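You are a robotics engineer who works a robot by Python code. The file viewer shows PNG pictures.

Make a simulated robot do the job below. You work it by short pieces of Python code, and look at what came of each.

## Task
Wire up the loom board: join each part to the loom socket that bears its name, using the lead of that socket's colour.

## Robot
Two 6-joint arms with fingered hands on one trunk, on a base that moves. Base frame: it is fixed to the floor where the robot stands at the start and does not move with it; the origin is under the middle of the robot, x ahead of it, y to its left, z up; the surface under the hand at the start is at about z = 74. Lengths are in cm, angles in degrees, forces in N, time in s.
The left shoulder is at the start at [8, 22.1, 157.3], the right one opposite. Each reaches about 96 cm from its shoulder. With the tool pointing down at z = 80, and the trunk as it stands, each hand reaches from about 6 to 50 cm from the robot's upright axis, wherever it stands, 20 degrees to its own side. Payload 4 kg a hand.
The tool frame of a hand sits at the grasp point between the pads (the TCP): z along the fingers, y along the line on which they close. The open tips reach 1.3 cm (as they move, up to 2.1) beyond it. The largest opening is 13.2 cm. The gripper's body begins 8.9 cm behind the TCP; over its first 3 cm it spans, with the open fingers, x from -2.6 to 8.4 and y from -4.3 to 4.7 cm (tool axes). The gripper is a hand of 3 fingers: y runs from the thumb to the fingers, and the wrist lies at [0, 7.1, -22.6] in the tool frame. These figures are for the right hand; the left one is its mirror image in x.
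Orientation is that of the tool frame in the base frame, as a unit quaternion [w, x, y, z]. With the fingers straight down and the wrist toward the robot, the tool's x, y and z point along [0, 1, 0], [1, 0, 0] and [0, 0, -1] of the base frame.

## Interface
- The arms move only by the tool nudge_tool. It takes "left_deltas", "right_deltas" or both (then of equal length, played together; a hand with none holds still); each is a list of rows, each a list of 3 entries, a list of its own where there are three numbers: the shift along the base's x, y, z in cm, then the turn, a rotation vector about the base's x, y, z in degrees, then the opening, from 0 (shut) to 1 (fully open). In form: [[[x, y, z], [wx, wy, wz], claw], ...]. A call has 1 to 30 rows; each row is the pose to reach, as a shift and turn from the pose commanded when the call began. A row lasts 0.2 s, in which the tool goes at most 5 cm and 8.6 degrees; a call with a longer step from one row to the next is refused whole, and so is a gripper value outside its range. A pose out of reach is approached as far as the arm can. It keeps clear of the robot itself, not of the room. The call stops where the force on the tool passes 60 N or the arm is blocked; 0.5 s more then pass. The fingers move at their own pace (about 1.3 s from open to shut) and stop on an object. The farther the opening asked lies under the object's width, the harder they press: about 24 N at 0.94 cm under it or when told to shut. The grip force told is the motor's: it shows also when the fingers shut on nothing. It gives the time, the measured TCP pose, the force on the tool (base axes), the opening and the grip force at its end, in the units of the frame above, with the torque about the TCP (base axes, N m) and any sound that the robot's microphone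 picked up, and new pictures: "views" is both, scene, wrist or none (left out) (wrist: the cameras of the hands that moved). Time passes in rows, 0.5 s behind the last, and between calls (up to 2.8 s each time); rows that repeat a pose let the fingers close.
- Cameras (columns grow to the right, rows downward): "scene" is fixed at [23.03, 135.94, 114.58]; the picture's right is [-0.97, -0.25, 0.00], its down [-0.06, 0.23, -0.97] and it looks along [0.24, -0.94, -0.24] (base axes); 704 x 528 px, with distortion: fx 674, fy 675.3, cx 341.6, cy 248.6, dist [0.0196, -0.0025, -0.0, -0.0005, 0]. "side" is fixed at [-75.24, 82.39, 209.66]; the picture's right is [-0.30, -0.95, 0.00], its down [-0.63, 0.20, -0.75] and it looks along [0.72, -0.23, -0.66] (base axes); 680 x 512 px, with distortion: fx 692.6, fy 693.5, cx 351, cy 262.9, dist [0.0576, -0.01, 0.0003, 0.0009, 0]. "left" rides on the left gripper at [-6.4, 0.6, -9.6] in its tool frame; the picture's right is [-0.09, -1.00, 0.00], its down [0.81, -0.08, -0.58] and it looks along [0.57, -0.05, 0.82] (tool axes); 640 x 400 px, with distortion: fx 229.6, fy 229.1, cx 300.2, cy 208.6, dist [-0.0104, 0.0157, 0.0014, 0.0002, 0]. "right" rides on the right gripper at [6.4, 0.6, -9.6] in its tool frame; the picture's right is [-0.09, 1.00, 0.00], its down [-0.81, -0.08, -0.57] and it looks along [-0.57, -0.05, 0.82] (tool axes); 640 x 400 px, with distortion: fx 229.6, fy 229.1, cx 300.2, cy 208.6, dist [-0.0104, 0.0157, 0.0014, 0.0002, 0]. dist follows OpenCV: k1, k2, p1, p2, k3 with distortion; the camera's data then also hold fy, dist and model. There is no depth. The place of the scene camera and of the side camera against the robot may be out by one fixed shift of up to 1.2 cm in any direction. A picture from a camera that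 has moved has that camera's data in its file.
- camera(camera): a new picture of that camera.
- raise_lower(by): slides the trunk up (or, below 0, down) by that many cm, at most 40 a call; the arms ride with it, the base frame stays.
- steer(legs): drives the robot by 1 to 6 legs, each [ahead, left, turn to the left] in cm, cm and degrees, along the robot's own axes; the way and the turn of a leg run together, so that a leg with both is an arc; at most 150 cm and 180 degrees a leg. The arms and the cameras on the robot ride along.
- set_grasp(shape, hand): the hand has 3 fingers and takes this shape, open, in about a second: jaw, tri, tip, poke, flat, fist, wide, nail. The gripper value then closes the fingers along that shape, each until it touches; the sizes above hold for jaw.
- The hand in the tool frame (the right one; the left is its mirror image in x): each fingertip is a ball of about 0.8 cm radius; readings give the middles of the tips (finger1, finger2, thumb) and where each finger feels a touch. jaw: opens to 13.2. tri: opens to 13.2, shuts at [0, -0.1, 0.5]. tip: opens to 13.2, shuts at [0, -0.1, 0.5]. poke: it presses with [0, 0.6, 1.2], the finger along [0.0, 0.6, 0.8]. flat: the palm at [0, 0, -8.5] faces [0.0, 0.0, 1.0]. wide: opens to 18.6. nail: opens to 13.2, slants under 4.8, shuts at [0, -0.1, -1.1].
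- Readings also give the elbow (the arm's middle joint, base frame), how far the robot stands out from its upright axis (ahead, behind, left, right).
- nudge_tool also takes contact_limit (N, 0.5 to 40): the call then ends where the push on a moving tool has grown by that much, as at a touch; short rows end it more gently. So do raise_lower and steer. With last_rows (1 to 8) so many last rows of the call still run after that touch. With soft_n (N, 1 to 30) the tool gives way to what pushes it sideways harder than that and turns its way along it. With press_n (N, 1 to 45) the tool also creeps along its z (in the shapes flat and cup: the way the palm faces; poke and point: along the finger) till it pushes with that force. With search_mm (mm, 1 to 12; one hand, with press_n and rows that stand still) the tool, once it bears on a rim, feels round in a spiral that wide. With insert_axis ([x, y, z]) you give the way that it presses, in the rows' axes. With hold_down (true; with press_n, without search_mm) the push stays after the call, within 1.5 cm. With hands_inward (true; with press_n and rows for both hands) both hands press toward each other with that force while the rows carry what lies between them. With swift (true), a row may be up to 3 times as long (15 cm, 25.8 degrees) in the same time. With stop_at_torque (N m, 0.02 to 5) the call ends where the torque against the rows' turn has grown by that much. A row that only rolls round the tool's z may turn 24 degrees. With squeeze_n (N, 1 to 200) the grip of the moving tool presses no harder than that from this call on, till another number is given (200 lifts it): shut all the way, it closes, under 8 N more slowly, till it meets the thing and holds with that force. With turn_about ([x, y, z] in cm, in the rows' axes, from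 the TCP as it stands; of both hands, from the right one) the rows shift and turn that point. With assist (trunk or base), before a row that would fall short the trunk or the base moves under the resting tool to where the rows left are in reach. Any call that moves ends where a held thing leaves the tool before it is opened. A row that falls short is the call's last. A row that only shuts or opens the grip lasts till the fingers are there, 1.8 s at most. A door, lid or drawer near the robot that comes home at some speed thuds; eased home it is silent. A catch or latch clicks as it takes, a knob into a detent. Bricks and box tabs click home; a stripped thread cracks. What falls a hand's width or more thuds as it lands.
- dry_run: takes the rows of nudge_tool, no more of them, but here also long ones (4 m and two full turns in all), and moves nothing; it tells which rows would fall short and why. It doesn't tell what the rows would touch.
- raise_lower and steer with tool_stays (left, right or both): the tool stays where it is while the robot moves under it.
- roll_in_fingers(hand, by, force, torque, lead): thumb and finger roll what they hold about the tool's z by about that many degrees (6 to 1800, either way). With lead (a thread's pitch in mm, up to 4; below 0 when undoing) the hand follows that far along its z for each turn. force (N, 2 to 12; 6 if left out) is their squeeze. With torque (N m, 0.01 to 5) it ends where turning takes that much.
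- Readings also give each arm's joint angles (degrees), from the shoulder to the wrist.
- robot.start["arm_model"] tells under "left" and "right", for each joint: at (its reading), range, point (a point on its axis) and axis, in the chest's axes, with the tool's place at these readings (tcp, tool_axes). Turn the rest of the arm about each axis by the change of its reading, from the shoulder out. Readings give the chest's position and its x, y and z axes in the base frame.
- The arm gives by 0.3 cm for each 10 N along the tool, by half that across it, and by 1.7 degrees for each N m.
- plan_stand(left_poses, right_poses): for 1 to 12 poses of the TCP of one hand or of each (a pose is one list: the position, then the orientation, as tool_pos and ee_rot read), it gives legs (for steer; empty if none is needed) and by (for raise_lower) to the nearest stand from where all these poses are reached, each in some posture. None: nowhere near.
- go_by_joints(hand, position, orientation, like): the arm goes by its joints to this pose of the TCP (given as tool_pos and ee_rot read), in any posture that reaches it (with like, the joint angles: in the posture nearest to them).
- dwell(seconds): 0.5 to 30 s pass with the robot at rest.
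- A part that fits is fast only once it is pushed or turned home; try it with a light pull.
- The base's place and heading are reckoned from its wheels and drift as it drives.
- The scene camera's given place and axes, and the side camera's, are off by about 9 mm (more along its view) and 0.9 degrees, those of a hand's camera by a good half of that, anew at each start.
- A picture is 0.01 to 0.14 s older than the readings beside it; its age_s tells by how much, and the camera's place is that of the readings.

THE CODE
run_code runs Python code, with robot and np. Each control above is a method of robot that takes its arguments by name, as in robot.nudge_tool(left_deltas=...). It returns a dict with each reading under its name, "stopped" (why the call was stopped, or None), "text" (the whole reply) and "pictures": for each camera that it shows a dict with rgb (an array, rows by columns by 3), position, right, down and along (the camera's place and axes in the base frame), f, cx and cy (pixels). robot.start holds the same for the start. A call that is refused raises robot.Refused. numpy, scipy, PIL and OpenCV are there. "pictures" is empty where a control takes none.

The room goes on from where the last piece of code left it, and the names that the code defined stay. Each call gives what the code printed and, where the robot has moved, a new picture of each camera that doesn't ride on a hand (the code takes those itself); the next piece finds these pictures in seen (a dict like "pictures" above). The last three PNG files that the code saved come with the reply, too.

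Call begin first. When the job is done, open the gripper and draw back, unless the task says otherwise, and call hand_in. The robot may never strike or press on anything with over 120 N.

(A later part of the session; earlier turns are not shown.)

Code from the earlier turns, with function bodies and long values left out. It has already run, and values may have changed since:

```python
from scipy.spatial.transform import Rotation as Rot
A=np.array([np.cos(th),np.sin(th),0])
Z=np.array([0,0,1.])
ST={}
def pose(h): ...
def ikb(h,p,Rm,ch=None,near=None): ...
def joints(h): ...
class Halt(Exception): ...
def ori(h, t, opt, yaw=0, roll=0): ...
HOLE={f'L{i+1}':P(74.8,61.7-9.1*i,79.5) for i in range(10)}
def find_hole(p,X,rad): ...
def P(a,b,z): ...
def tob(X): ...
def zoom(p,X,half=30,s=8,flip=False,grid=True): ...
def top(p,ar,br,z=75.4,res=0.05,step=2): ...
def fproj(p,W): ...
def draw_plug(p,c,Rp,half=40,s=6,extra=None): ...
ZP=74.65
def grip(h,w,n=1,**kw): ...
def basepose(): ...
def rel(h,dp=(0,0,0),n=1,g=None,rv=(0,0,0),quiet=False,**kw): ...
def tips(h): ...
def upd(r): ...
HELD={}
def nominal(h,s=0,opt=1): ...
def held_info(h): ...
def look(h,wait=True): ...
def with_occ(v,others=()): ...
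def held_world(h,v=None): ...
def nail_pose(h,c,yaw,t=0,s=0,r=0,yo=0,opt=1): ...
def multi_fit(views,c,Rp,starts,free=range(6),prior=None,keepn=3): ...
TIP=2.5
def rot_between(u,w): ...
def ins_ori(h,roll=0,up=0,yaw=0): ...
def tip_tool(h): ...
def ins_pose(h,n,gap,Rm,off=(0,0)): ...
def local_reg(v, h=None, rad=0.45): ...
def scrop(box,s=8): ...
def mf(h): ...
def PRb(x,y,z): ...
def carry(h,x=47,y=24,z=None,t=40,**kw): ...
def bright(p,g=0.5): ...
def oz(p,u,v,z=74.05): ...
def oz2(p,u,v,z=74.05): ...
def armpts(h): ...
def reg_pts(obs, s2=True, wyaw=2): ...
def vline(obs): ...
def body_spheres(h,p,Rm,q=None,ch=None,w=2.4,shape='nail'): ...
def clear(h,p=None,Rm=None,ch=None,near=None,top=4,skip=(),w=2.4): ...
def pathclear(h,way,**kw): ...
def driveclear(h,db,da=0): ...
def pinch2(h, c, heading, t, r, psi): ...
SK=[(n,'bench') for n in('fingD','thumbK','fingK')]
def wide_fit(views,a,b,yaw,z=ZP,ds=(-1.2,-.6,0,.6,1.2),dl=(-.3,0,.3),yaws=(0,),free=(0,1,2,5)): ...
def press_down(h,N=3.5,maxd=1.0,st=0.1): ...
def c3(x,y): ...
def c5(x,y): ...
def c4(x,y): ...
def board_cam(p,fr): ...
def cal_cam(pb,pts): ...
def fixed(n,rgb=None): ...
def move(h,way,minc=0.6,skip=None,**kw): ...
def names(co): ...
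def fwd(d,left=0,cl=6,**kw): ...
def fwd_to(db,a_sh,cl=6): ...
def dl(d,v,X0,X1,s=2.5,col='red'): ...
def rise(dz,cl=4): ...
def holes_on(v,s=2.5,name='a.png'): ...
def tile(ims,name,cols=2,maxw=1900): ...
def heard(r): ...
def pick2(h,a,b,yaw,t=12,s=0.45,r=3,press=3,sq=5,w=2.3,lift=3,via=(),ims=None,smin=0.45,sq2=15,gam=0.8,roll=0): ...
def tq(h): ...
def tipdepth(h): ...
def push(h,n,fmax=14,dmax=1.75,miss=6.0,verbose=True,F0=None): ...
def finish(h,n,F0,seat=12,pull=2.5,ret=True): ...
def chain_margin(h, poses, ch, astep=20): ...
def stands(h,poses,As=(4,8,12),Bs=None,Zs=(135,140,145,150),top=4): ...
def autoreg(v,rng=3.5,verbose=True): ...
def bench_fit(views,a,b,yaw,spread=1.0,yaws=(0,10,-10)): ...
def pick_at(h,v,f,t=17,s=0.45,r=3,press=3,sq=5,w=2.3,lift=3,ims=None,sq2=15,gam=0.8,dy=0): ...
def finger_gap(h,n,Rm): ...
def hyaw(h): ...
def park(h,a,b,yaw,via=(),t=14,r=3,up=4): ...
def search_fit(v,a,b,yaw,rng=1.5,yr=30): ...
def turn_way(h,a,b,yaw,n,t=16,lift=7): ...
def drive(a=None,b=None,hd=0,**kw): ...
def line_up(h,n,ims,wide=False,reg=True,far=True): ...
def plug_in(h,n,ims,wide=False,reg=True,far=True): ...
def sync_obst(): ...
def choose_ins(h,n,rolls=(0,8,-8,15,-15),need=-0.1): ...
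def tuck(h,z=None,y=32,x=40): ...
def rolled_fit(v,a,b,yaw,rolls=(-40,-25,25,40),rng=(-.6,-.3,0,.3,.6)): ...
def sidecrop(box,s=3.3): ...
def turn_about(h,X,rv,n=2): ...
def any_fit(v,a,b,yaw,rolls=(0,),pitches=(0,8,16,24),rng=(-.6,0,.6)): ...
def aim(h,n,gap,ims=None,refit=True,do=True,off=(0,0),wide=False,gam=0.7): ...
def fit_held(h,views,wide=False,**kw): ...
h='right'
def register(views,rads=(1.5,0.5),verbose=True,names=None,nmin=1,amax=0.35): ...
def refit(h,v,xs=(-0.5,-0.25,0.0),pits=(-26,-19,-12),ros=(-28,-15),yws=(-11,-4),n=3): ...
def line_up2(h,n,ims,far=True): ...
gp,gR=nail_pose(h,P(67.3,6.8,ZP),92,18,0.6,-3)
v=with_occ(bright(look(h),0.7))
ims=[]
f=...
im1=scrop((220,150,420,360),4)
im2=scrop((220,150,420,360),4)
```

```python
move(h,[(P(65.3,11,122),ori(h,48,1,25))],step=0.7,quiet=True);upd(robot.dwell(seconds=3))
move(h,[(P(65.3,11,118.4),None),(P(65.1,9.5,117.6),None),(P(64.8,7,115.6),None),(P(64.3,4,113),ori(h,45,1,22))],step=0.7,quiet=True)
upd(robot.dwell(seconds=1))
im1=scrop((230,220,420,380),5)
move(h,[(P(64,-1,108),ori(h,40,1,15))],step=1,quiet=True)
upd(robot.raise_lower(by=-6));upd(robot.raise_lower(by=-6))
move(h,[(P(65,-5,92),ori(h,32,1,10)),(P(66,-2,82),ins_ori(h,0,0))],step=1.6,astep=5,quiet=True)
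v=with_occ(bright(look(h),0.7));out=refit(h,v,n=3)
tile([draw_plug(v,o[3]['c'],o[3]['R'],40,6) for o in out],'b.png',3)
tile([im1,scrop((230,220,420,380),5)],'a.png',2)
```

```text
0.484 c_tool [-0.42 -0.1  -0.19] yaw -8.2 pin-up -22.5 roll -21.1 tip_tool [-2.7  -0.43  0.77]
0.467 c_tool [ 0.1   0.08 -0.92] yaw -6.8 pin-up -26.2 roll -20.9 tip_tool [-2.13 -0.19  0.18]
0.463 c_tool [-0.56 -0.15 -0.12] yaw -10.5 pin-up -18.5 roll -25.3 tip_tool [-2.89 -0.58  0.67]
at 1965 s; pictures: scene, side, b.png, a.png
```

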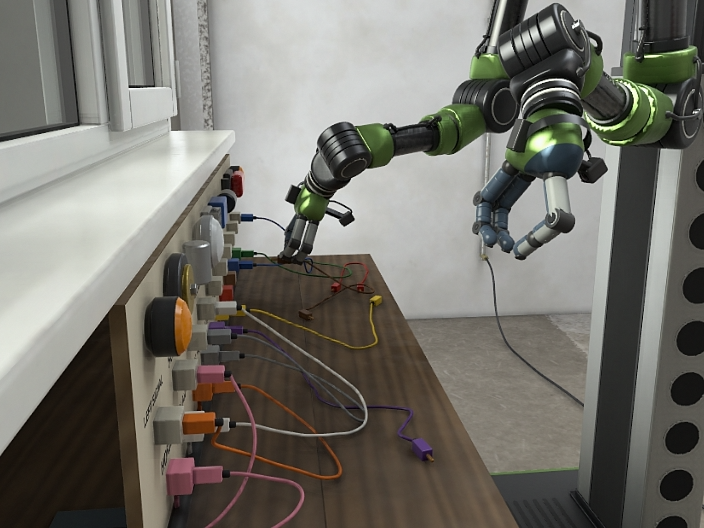

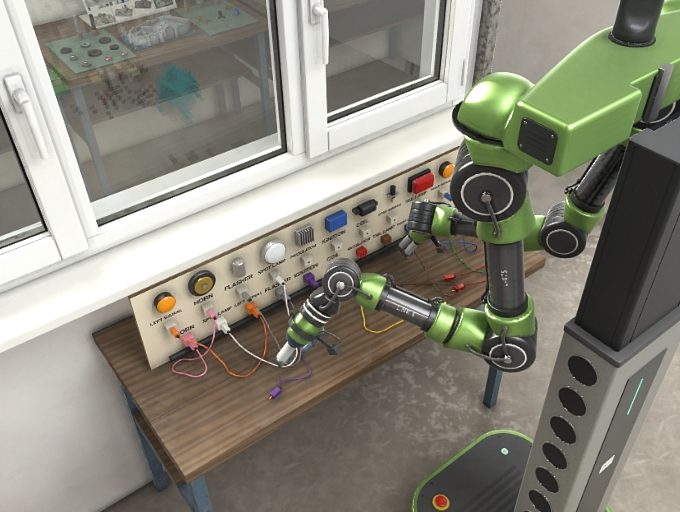

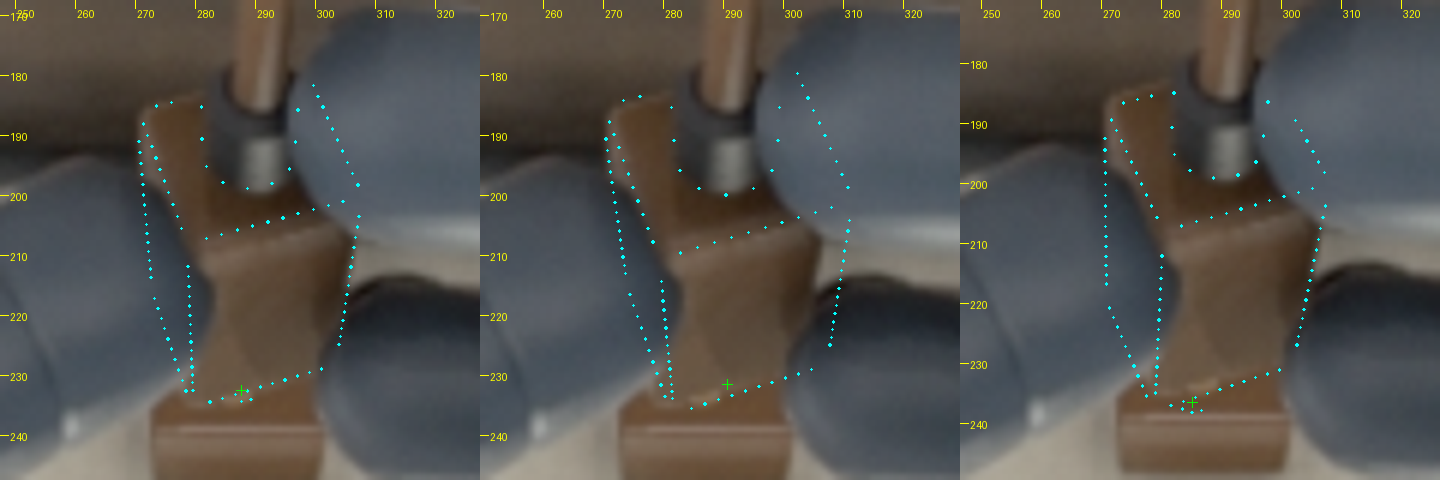

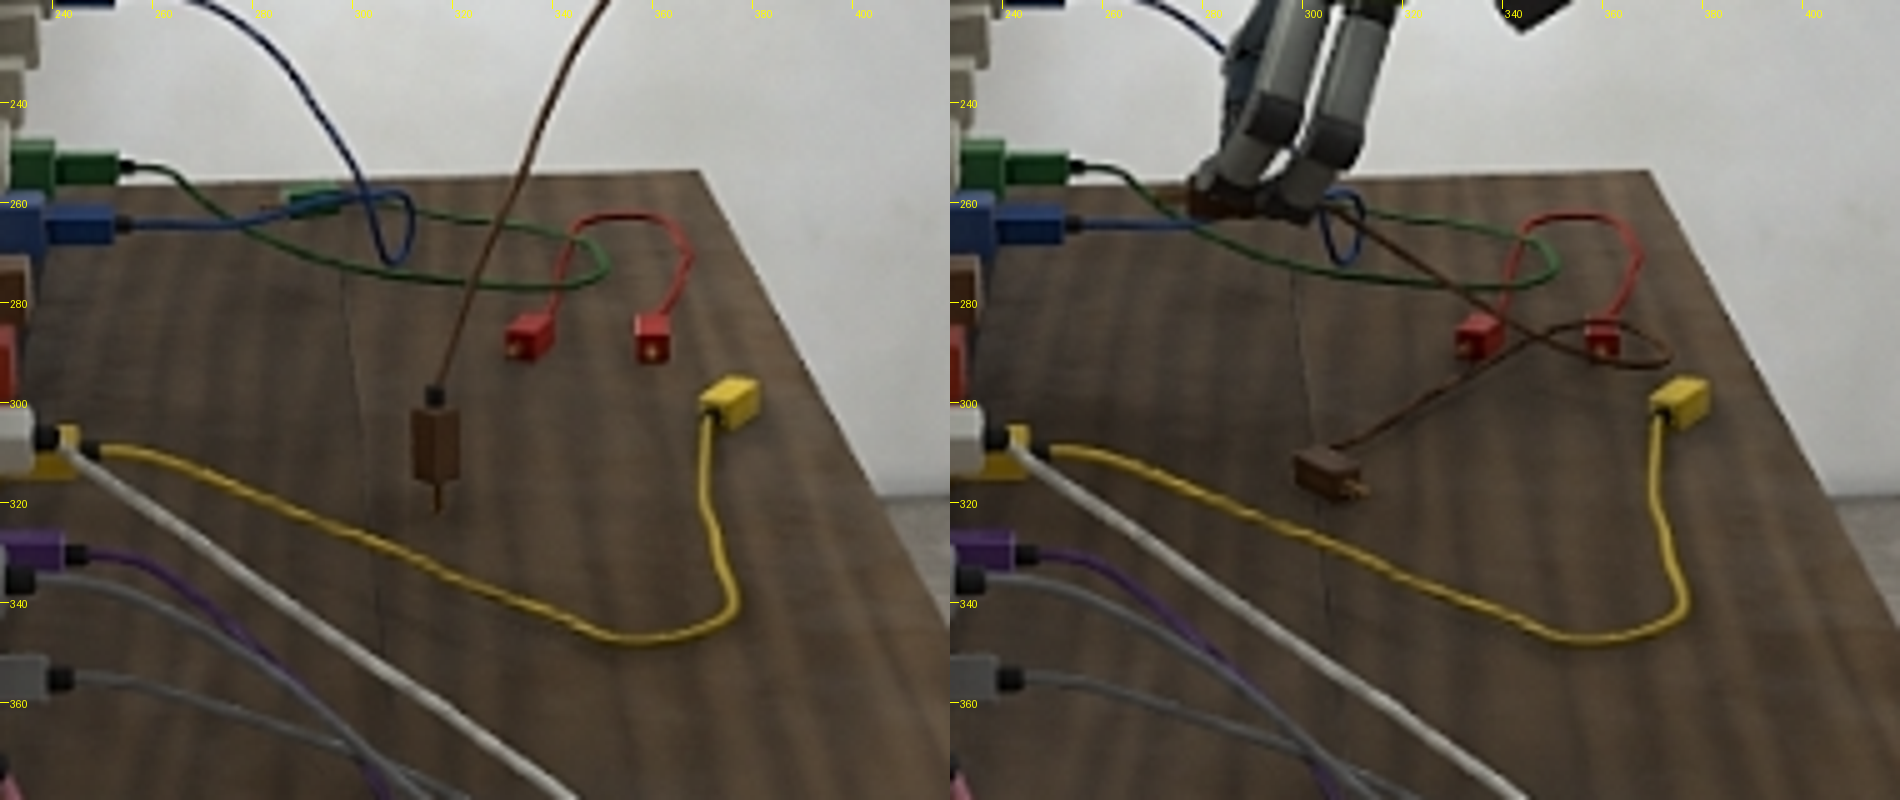

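```python
def setheld(h,c,yw,pit,ro):
    HELD[h]=(np.array(c,float),nominal(h)[1]@Rot.from_euler('ZYX',[yw,-pit,ro],degrees=True).as_matrix());print(held_info(h))
setheld(h,(-0.23,-0.06,-0.46),-9.5,-23,-24)
ims=[]
try: e=line_up2(h,'L8',ims);v=with_occ(bright(look(h),0.6));fit_held(h,[v],keep=False);c,Rp=held_world(h,v);ims.append(draw_plug(v,c,Rp,55,5,[HOLE['L8']]))
finally: tile(ims+[scrop((220,255,270,295),13)],'a.png',2)
```

```text
c_tool [-0.23 -0.06 -0.46] yaw -9.5 pin-up -23.0 roll -24.0 tip_tool [-2.5  -0.44  0.52]
  ins: clear 1.3 up 0.0 roll 0 margin 35 finger 0.02
  holes ['L8'] shift [-0.04  0.16 -0.15] res 0.1
  hole-tip [ 3.07 -0.07 -0.03] plug ypr [  0.34   0.06 -20.02]
  no holes seen
  hole-tip [ 1.77  0.1  -0.01] plug ypr [  0.24   0.19 -20.06]
  held c_tool [-0.25 -0.06 -0.43] yaw -6.9 pin-up -22.2 roll -16.6 tip_tool [-2.55 -0.34  0.52] s 0.522
at 1970 s; pictures: scene, side, a.png
```

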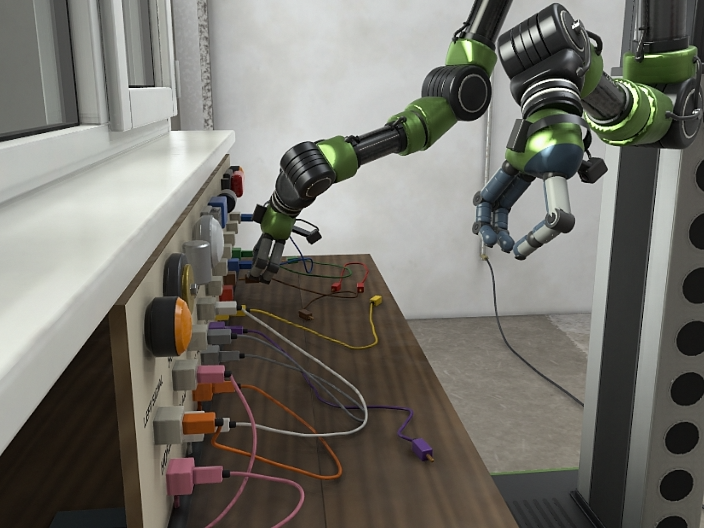

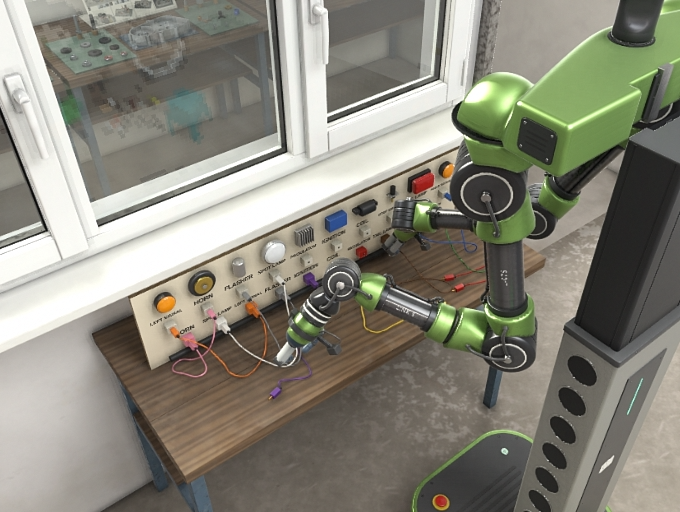

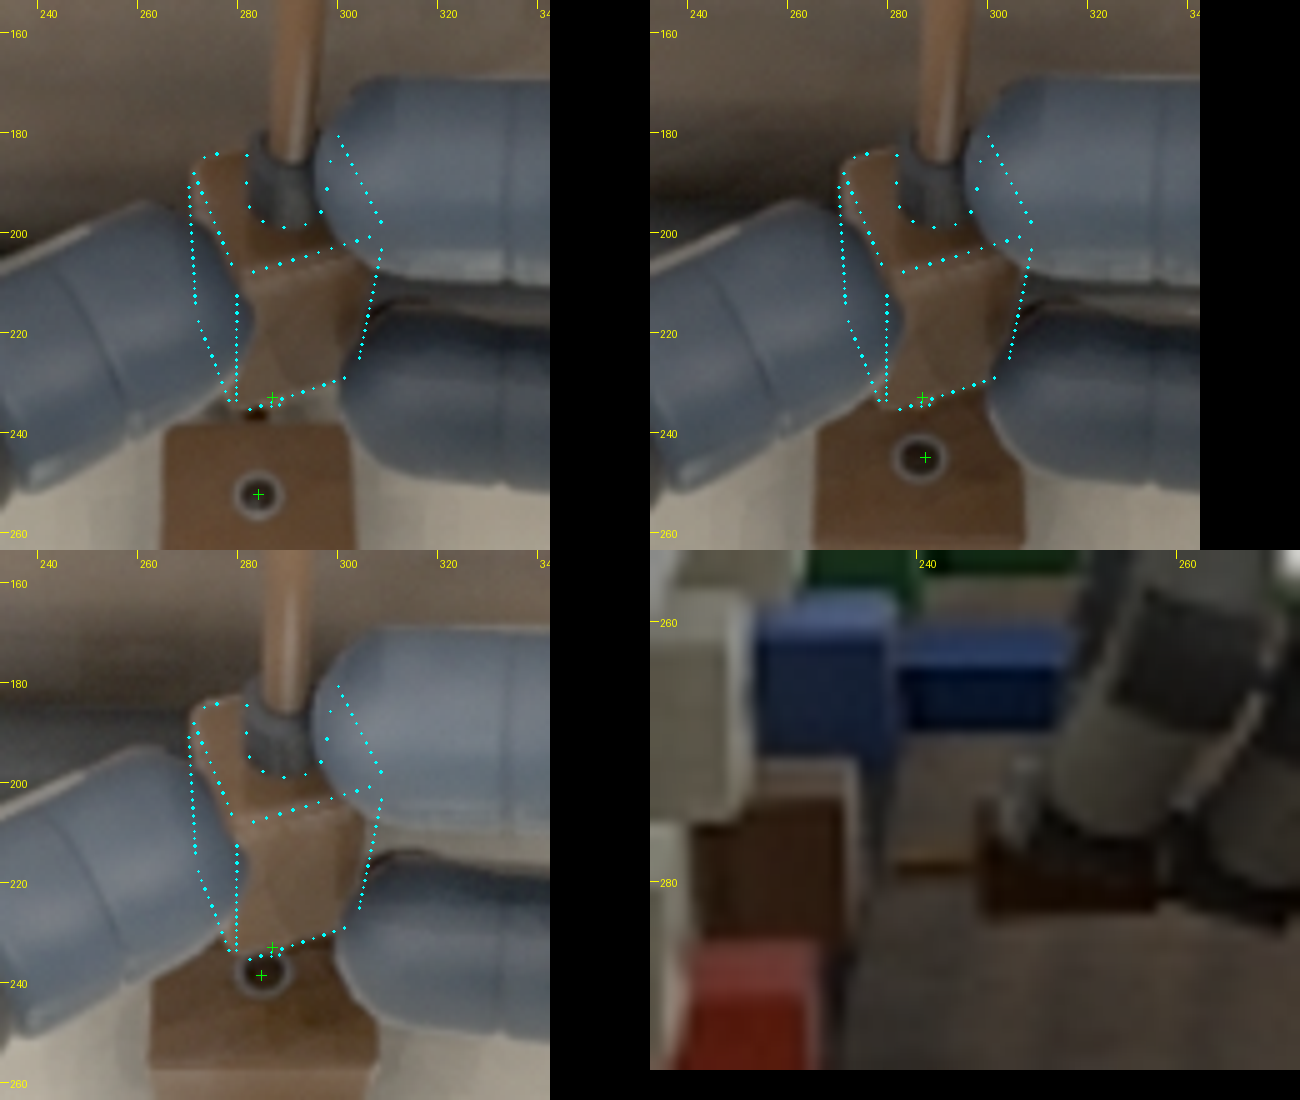

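```python
rel(h,(0,-0.05,0),1,quiet=True)
res,F0=push(h,'L8',fmax=16);print(res)
if res=='home': finish(h,'L8',F0)
v=look(h);tile([zoom(v,HOLE['L8'],55,6),scrop((220,190,400,350),5)],'a.png',2)
```

```text
d -0.29 F [-0.  -0.3 -0.2] T [-0.01 -0.05  0.  ] 
d -0.26 F [ 0.1 -0.2  0.3] T [-0.02 -0.04 -0.02] 
d -0.11 F [-0.3 -0.1 -0.2] T [-0.03 -0.01  0.02] 
d -0.09 F [-2.7  0.  -0.6] T [ 0.01 -0.04  0.02] 
d -0.08 F [-4.1 -0.4 -0.6] T [ 0.02 -0.04  0.02] 
d 0.10 F [-8.4 -0.5  0.2] T [-0.03 -0.05  0.01] 
miss
at 1978 s; pictures: scene, side, a.png
```

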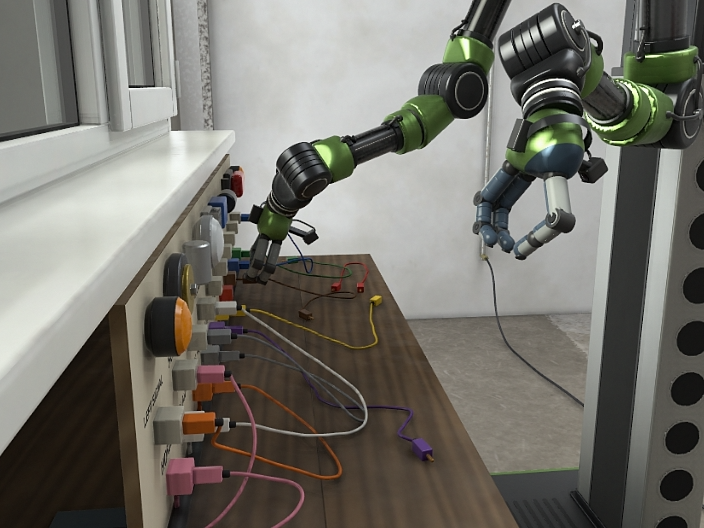

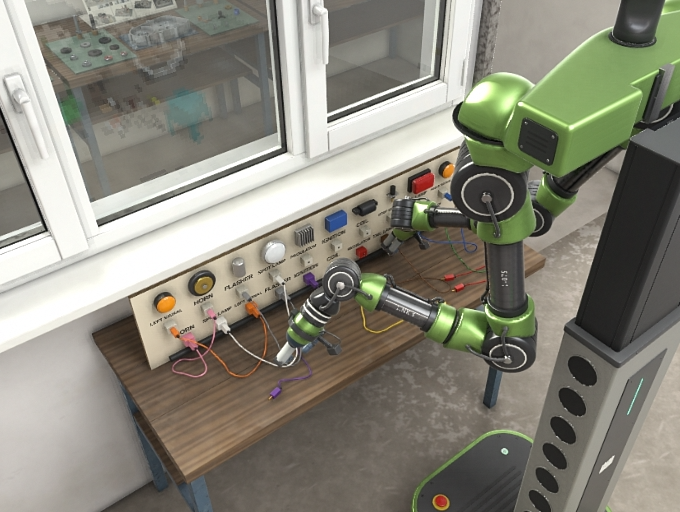

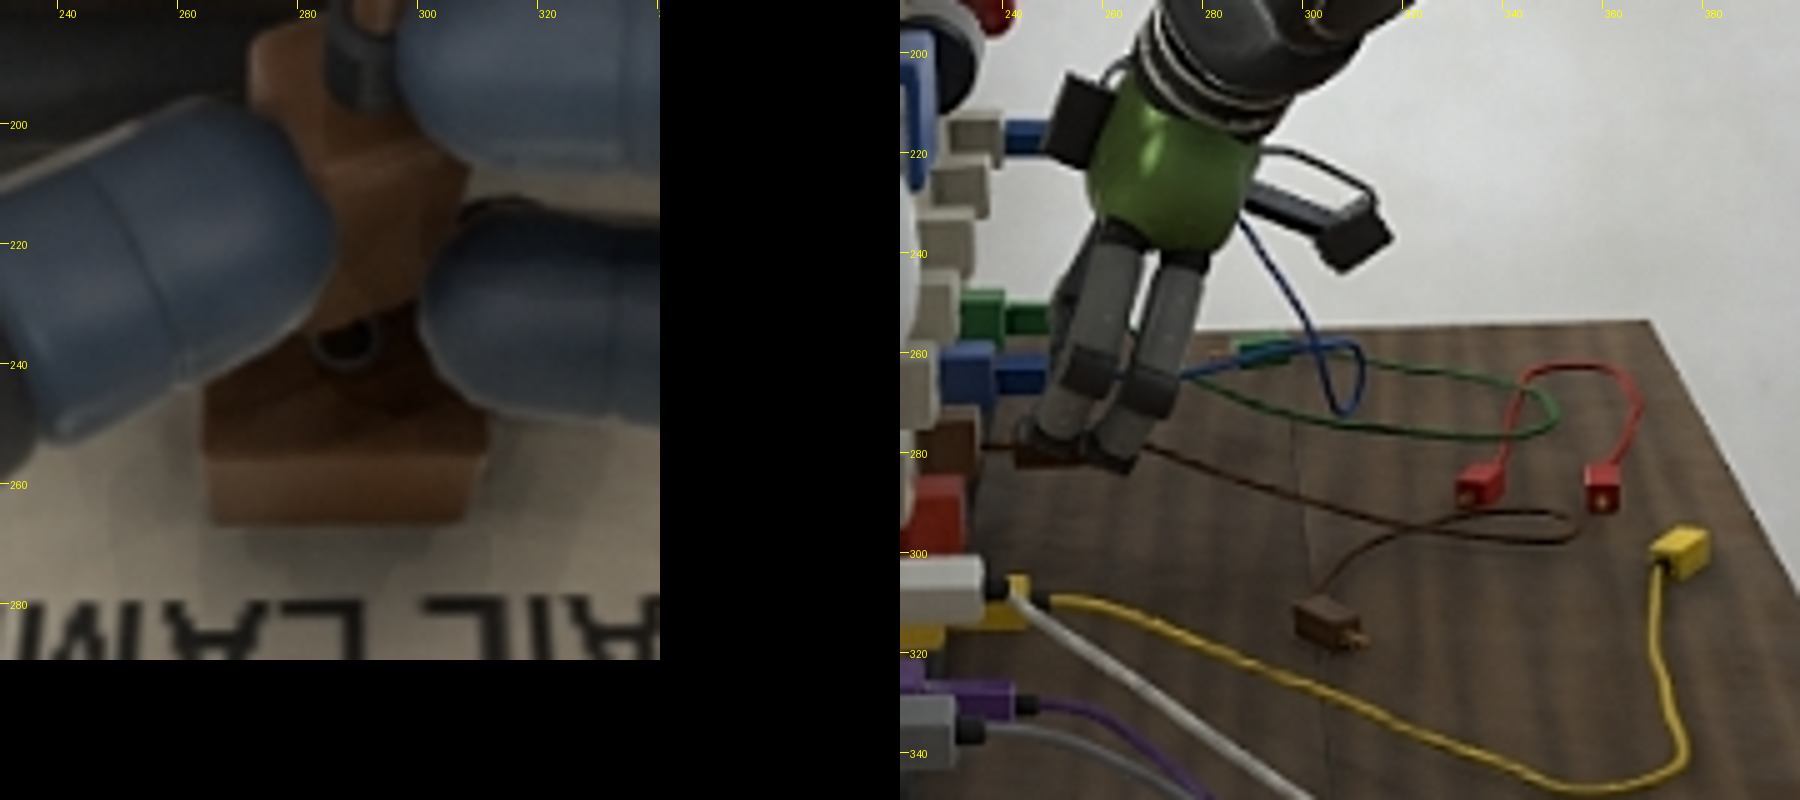

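```python
rel(h,(-0.5,0,0),2,quiet=True);rel(h,(-1.3,0,0),2,quiet=True)
v=with_occ(bright(look(h),0.6));fit_held(h,[v],keep=False);c,Rp=held_world(h,v)
uv=find_hole(v,HOLE['L8'],6);print(uv,fproj(v,HOLE['L8']),fproj(v,c+TIP*Rp[:,0]),tips(h))
tile([draw_plug(v,c,Rp,40,8,[HOLE['L8']]),zoom(v,c,40,8),scrop((220,255,270,295),13)],'a.png',3)
```

```text
held c_tool [-0.3  -0.05 -0.43] yaw -12.1 pin-up -19.0 roll -24.9 tip_tool [-2.61 -0.55  0.38] s 0.502
   tips [[1.23, 1.25, -1.02], [-1.23, 1.13, -1.02], [-0.1, -1.05, -1.4]] touch [[0.86, 0.75, -0.97], [-0.92, 0.67, -0.35], [0.05, -0.52, -0.87]] w 0.73 gf 10.6
(np.float64(286.072404066487), np.float64(243.020191046135)) [[285.53 243.58]] [[286.94 232.83]] None
at 1980 s; pictures: scene, side, a.png
```

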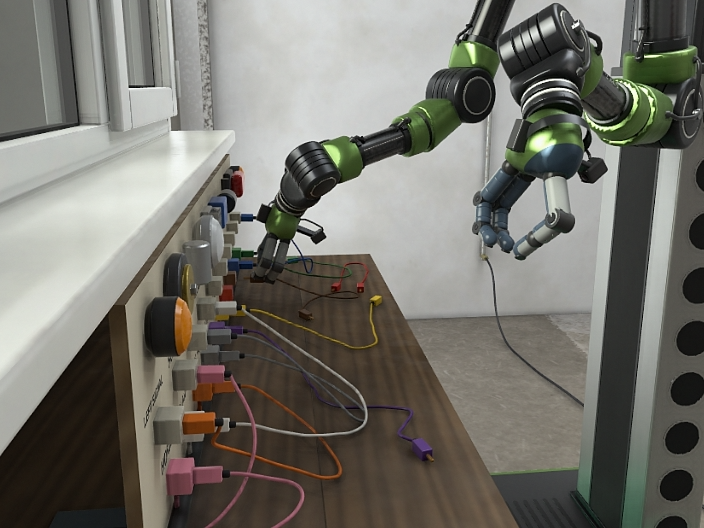

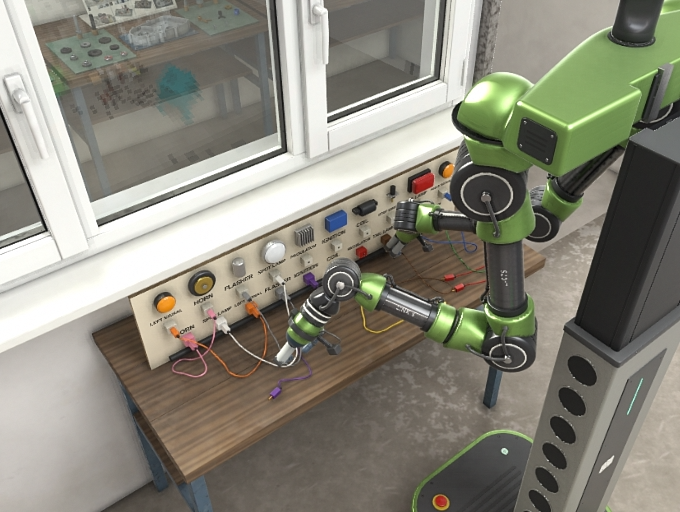

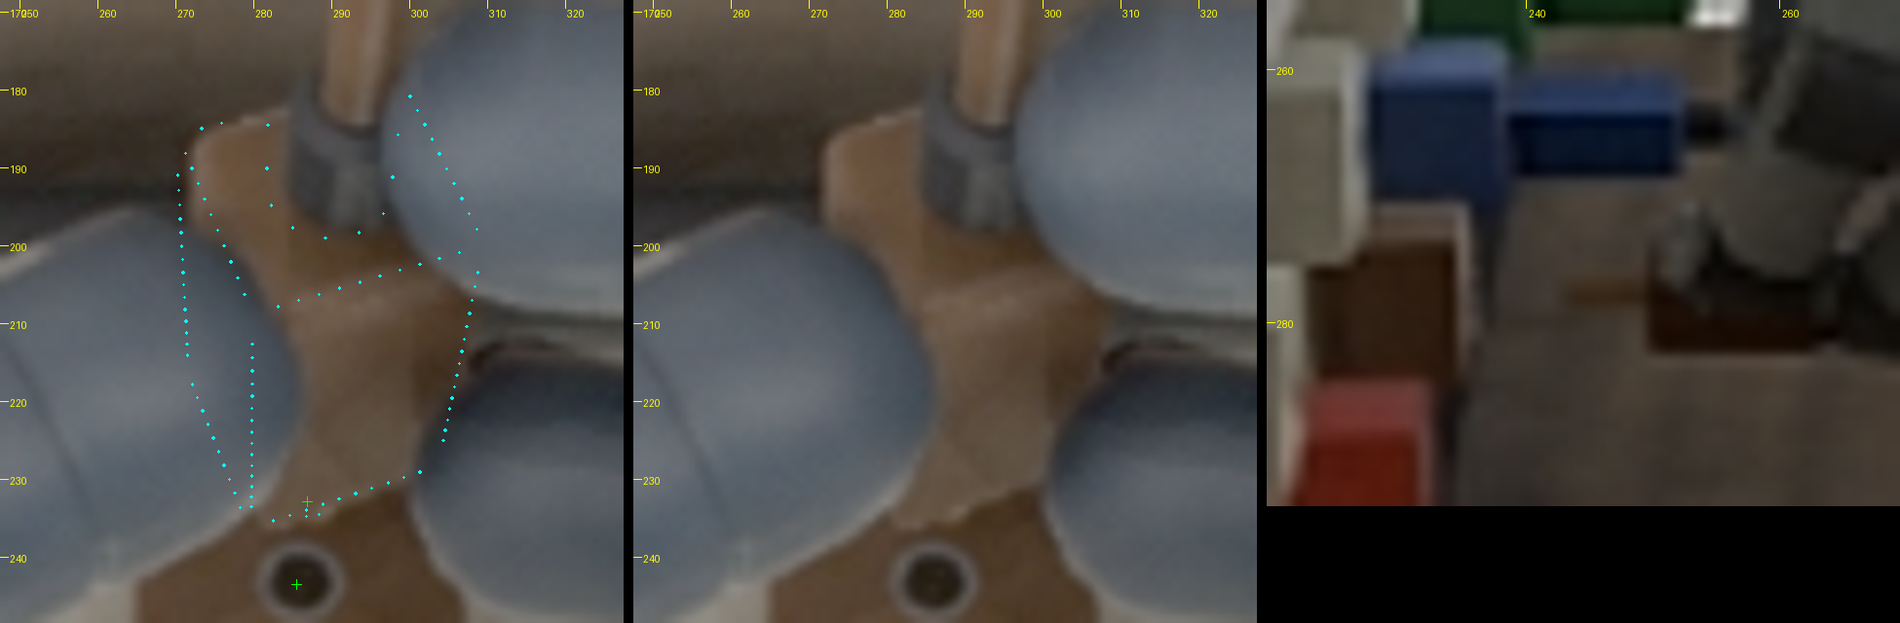

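```python
setheld(h,(-0.34,-0.03,-0.35),-12,-21.5,-25)
ims=[]
Rm=choose_ins(h,'L8');move(h,ins_pose(h,'L8',2.0,Rm),step=1,astep=4,quiet=True)
e,v=aim(h,'L8',1.2,ims,refit=False,gam=0.6)
e,v=aim(h,'L8',0.5,ims,refit=False,gam=0.6)
v=with_occ(bright(look(h),0.6));c,Rp=held_world(h,v);ims.append(draw_plug(v,c,Rp,30,9,[HOLE['L8']]))
print(fproj(v,c+TIP*Rp[:,0]),fproj(v,c+(TIP+tipdepth(h)*-1)*Rp[:,0]),tipdepth(h))
tile(ims+[scrop((220,255,270,295),13)],'a.png',2)
```

```text
c_tool [-0.34 -0.03 -0.35] yaw -12.0 pin-up -21.5 roll -25.0 tip_tool [-2.62 -0.51  0.57]
  ins: clear 1.2 up 0.0 roll 0 margin 36 finger 0.16
  holes ['L8'] shift [ 0.04 -0.08  0.1 ] res 0.1
  hole-tip [2.05 0.09 0.03] plug ypr [ -0.18  -0.03 -20.41]
  no holes seen
  hole-tip [ 1.1  -0.08 -0.01] plug ypr [ -0.05  -0.11 -20.53]
[[285.88 233.89]] [[285.22 238.25]] -0.5554175528215666
at 1984 s; pictures: scene, side, a.png
```

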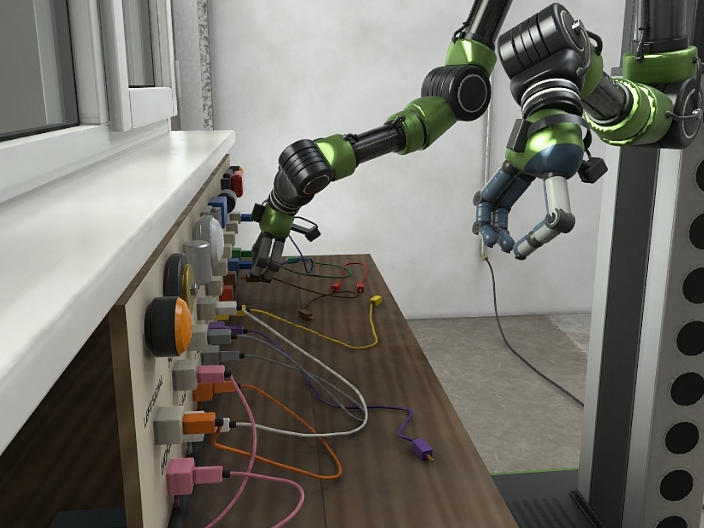

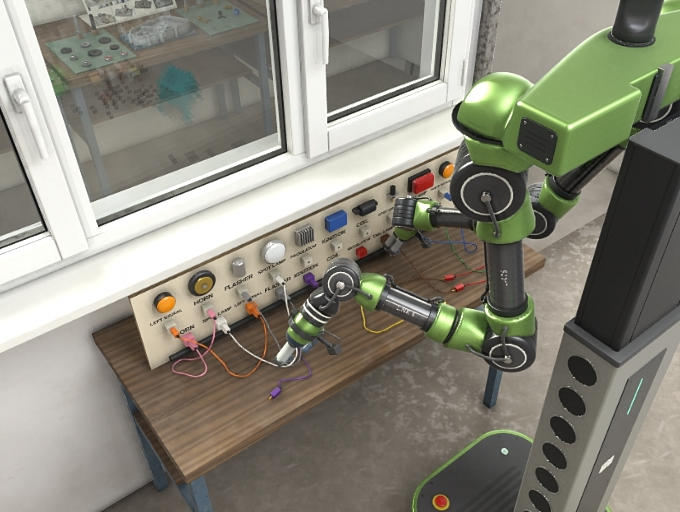

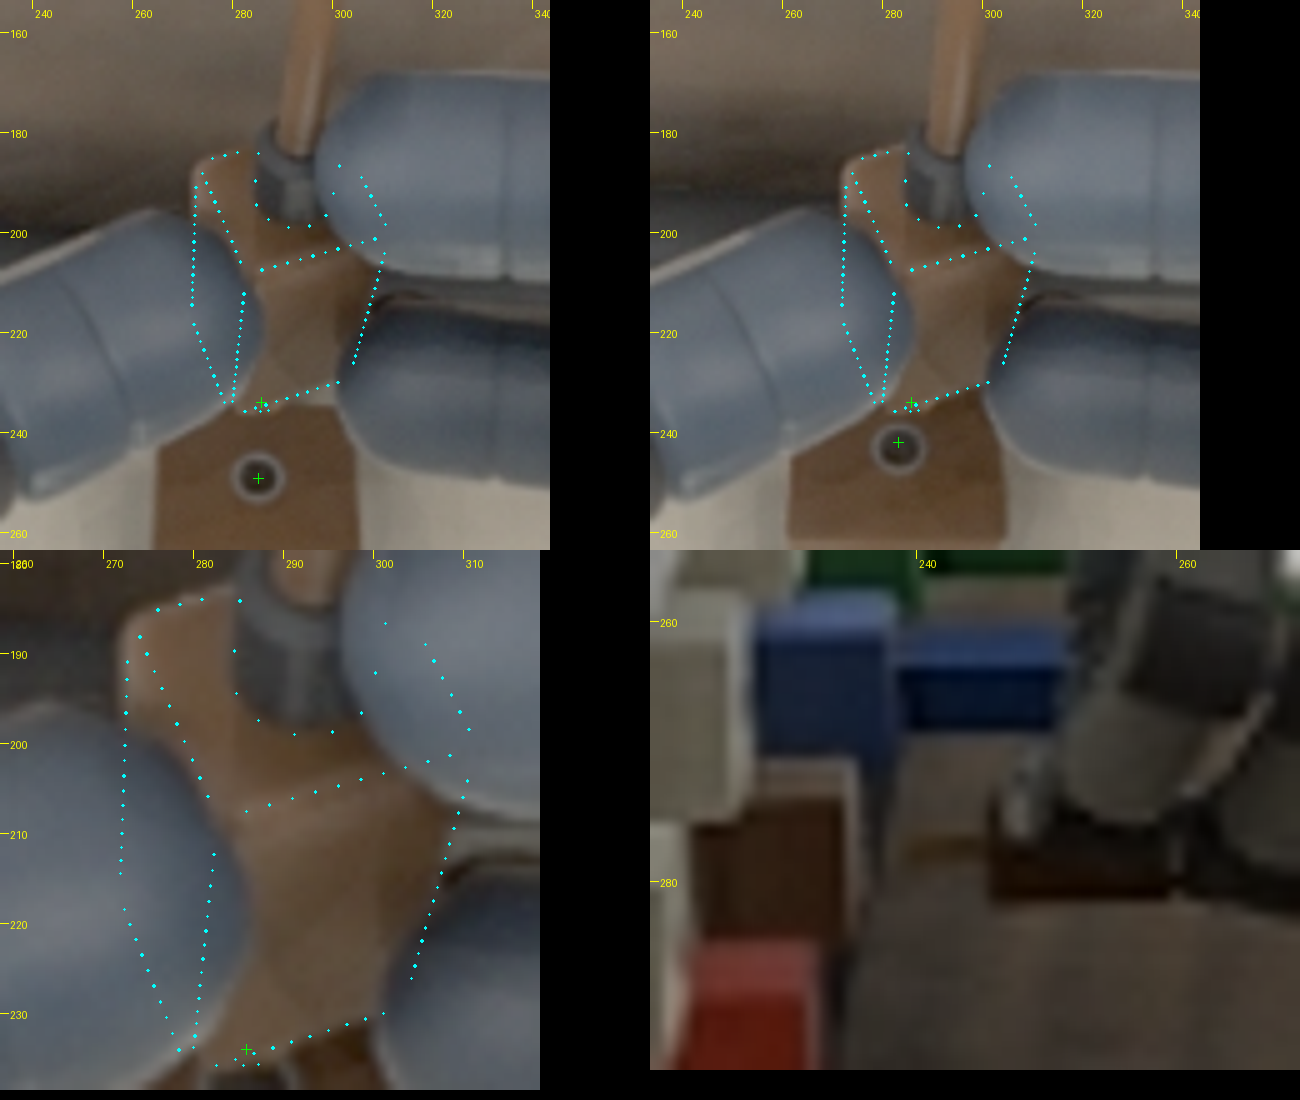

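```python
rel(h,(0,0,0.04),1,quiet=True)
res,F0=push(h,'L8',fmax=16);print(res)
if res=='home': finish(h,'L8',F0)
v=bright(look(h),0.6);tile([zoom(v,HOLE['L8'],55,6),scrop((220,190,400,350),5)],'a.png',2)
```

```text
d -0.19 F [-0.2 -0.1 -0.1] T [ 0.04 -0.01 -0.04] 
d -0.01 F [-0.1  0.1 -0.1] T [ 0.01 -0.01  0.  ] 
d -0.02 F [-0.1 -0.  -0.4] T [ 0.04 -0.07 -0.01] 
d 0.12 F [-0.4  0.7 -0.9] T [ 0.03 -0.04  0.  ] 
d 0.26 F [-1.5  0.3 -0.7] T [ 0.01 -0.04 -0.02] 
d 0.47 F [-2.8 -0.2 -0.9] T [ 0.02 -0.03 -0.02] 
d 0.52 F [-4.2  1.  -1. ] T [-0.02 -0.04  0.03] 
d 0.68 F [-4.2  1.7 -1. ] T [ 0.01 -0.01  0.03] 
d 0.72 F [-6.4  1.7  0.2] T [-0.03 -0.07  0.06] 
d 0.75 F [-7.3  0.7  0.1] T [ 0.03 -0.11  0.02] 
d 0.88 F [-9.7  0.7  0.6] T [ 0.02 -0.09  0.04] 
d 1.10 F [-7.3  0.4 -0.2] T [ 0.01 -0.07 -0.01] 
d 1.28 F [-7.9  2.4 -0.1] T [ 0.03 -0.09  0.04] heard: snap
d 1.44 F [-10.6   1.2   0.4] T [ 0.01 -0.08 -0.02] 
home
  seat d 1.46 F [-13.4   1.4   0.7]; pull d 1.25 F [3.3 0.4 1. ]
at 2011 s; pictures: scene, side, a.png
```

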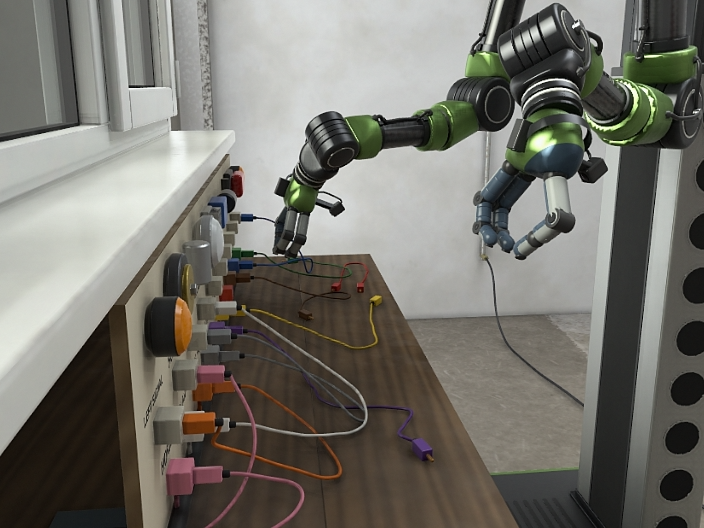

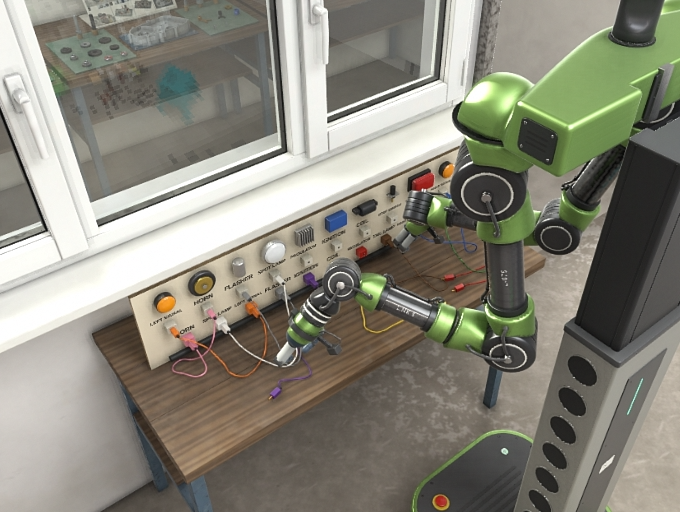

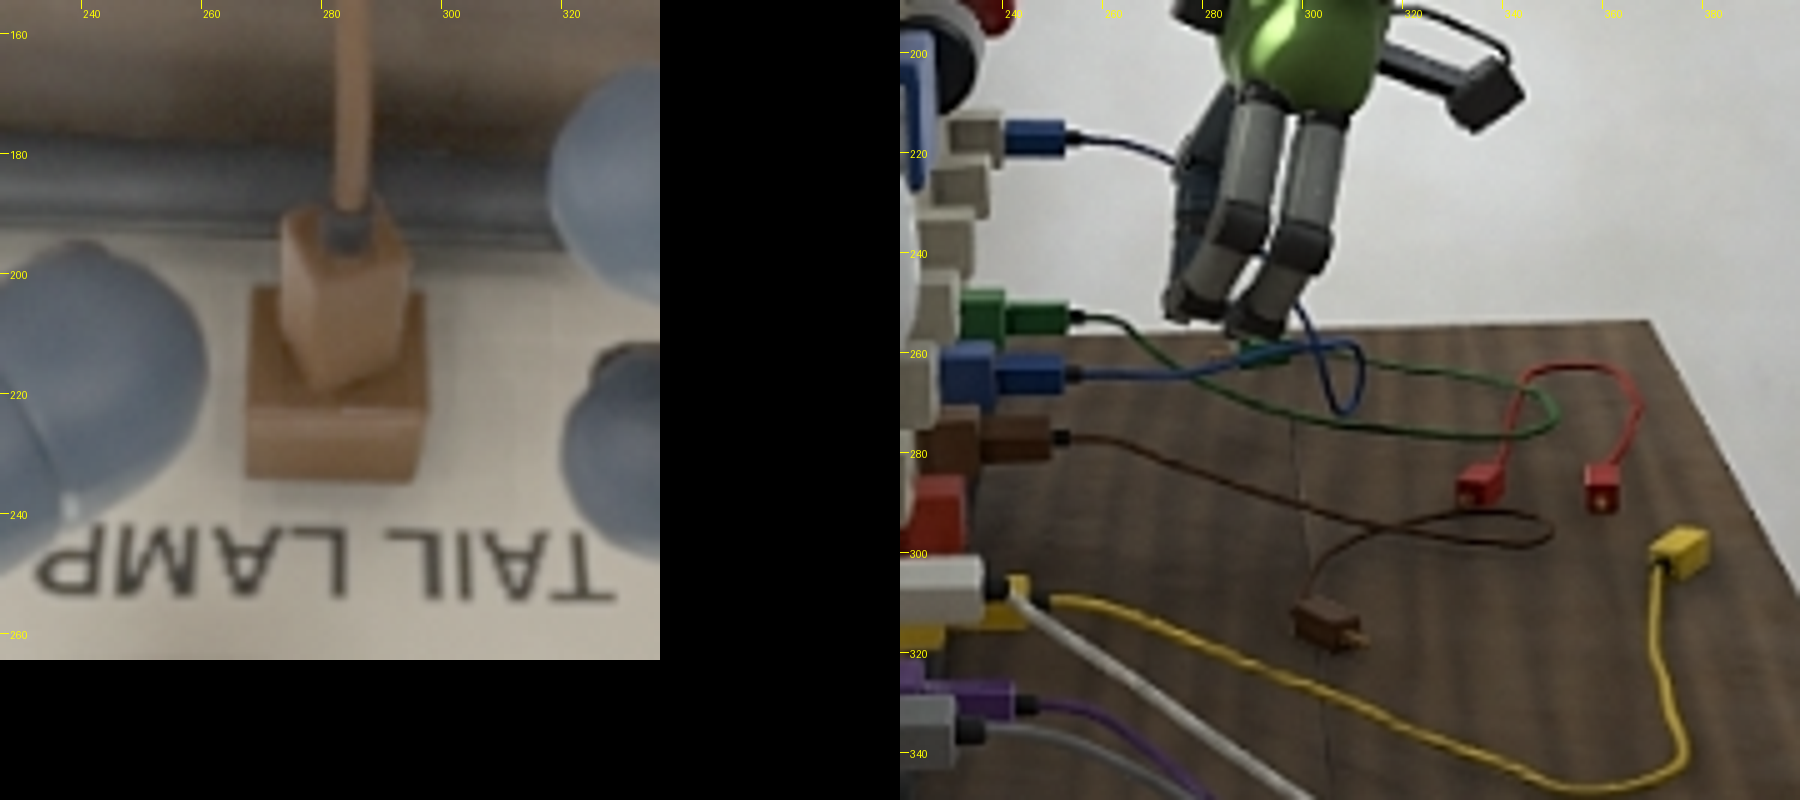

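```python
move(h,[(P(60,0,89),ori(h,18,1,35)),(P(60,5,87),ori(h,17,1,70))],step=3,quiet=True)
v=with_occ(bright(look(h),0.7))
tile([top(v,(46,74),(-12,20),74.6,0.035,2)],'a.png',1)
for yw in (105,115,125): print(yw,stands(h,turn_way(h,62.5,7,yw,'U9',t=18),As=(10,),Bs=(-20,-15,-10,-5,0,5),Zs=(146,),top=4))
```

```text
105 [(12.9, 10, -5.0, 146), (11.3, 10, -10.0, 146), (2.3, 10, 0.0, 146)]
115 []
125 []
at 2014 s; pictures: scene, side, a.png
```

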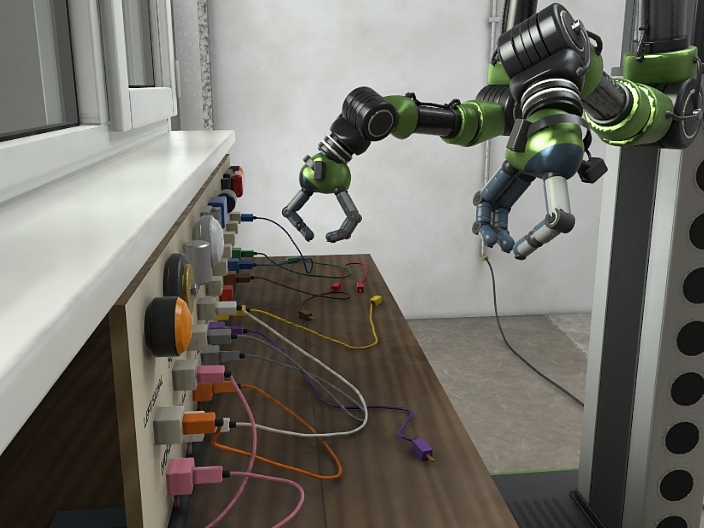

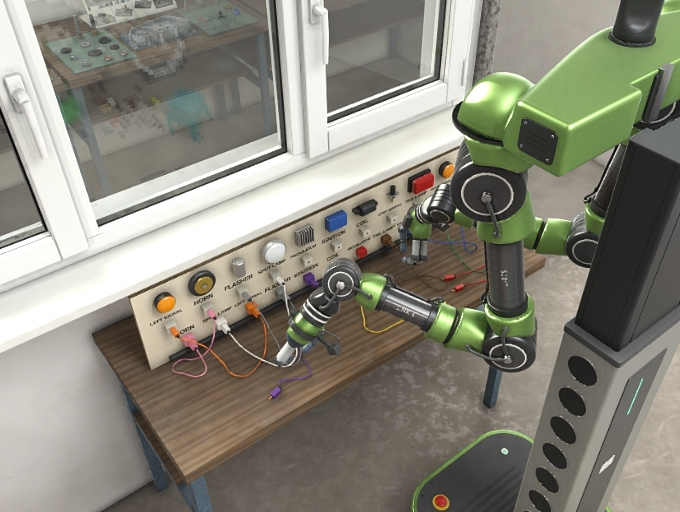

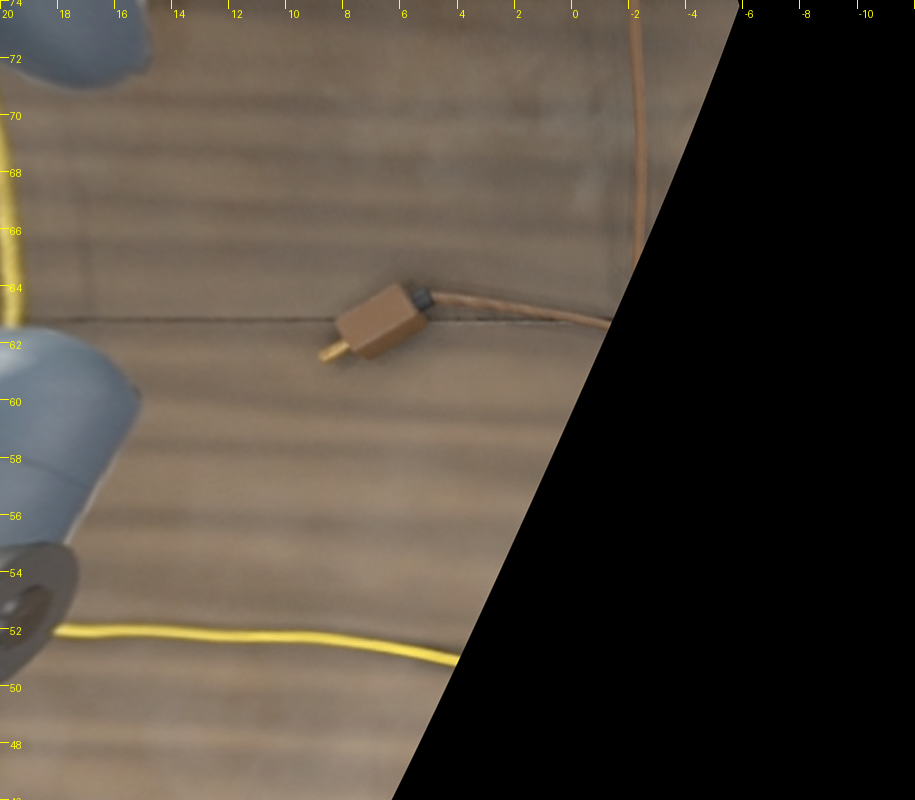

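```python
def square(h,a,b,hyaw_,w=3.6,t=8,s=0,turn=0):
    gp,gR=nail_pose(h,P(a,b,ZP),hyaw_,t,s,0);gp=gp+0.2*Z
    grip(h,w);move(h,[(gp+3*Z,gR)],step=2.5,quiet=True)
    move(h,[(gp+1.2*Z,gR),(gp+0.6*Z,gR),(gp+0.3*Z,gR),(gp,gR)],step=1,quiet=True,contact_limit=4,minc=0.2)
    z=tob(pose(h)[0])[2]-tob(gp)[2]
    if z>0.35: raise Halt(f'touch too early {z:.2f}')
    grip(h,0,3,squeeze_n=4);print('  w',ST[h+'_width'])
    if turn:
        gp2,gR2=nail_pose(h,P(a,b,ZP),hyaw_+turn,t,s,0);move(h,[(gp2+0.3*Z,gR2)],step=1,astep=4,quiet=True,minc=0.2)
    grip(h,2.6);rel(h,(0,0,3),2,quiet=True)
f=search_fit(v,62.7,6.7,120,rng=0.6,yr=10)
gp,gR=nail_pose(h,P(62.7,6.7,ZP),88,10,0,0);print(ikb(h,gp,gR,None,joints(h))[1],ikb(h,gp+3*Z,gR,None,joints(h))[1])
a_,b_=tob(f['c'])[:2]
square(h,a_,b_,88,t=10)
gp,gR=nail_pose(h,P(a_,b_,ZP),88,18,0.6,0);move(h,[(gp+3*Z,gR)],quiet=True)
v=with_occ(bright(look(h),0.7));f=search_fit(v,a_,b_,90,rng=0.6,yr=20)
tile([draw_plug(v,f['c'],f['R'],60,5),top(v,(54,70),(0,16),74.6,0.03,2)],'a.png',2)
```

```text
found [62.69  6.58 74.65] 119.8 s 0.618
40.497798610961695 37.10692880466692
  w 0.94
  found [62.4   6.49 74.65] 99.0 s 0.495
at 2024 s; pictures: scene, side, a.png
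```

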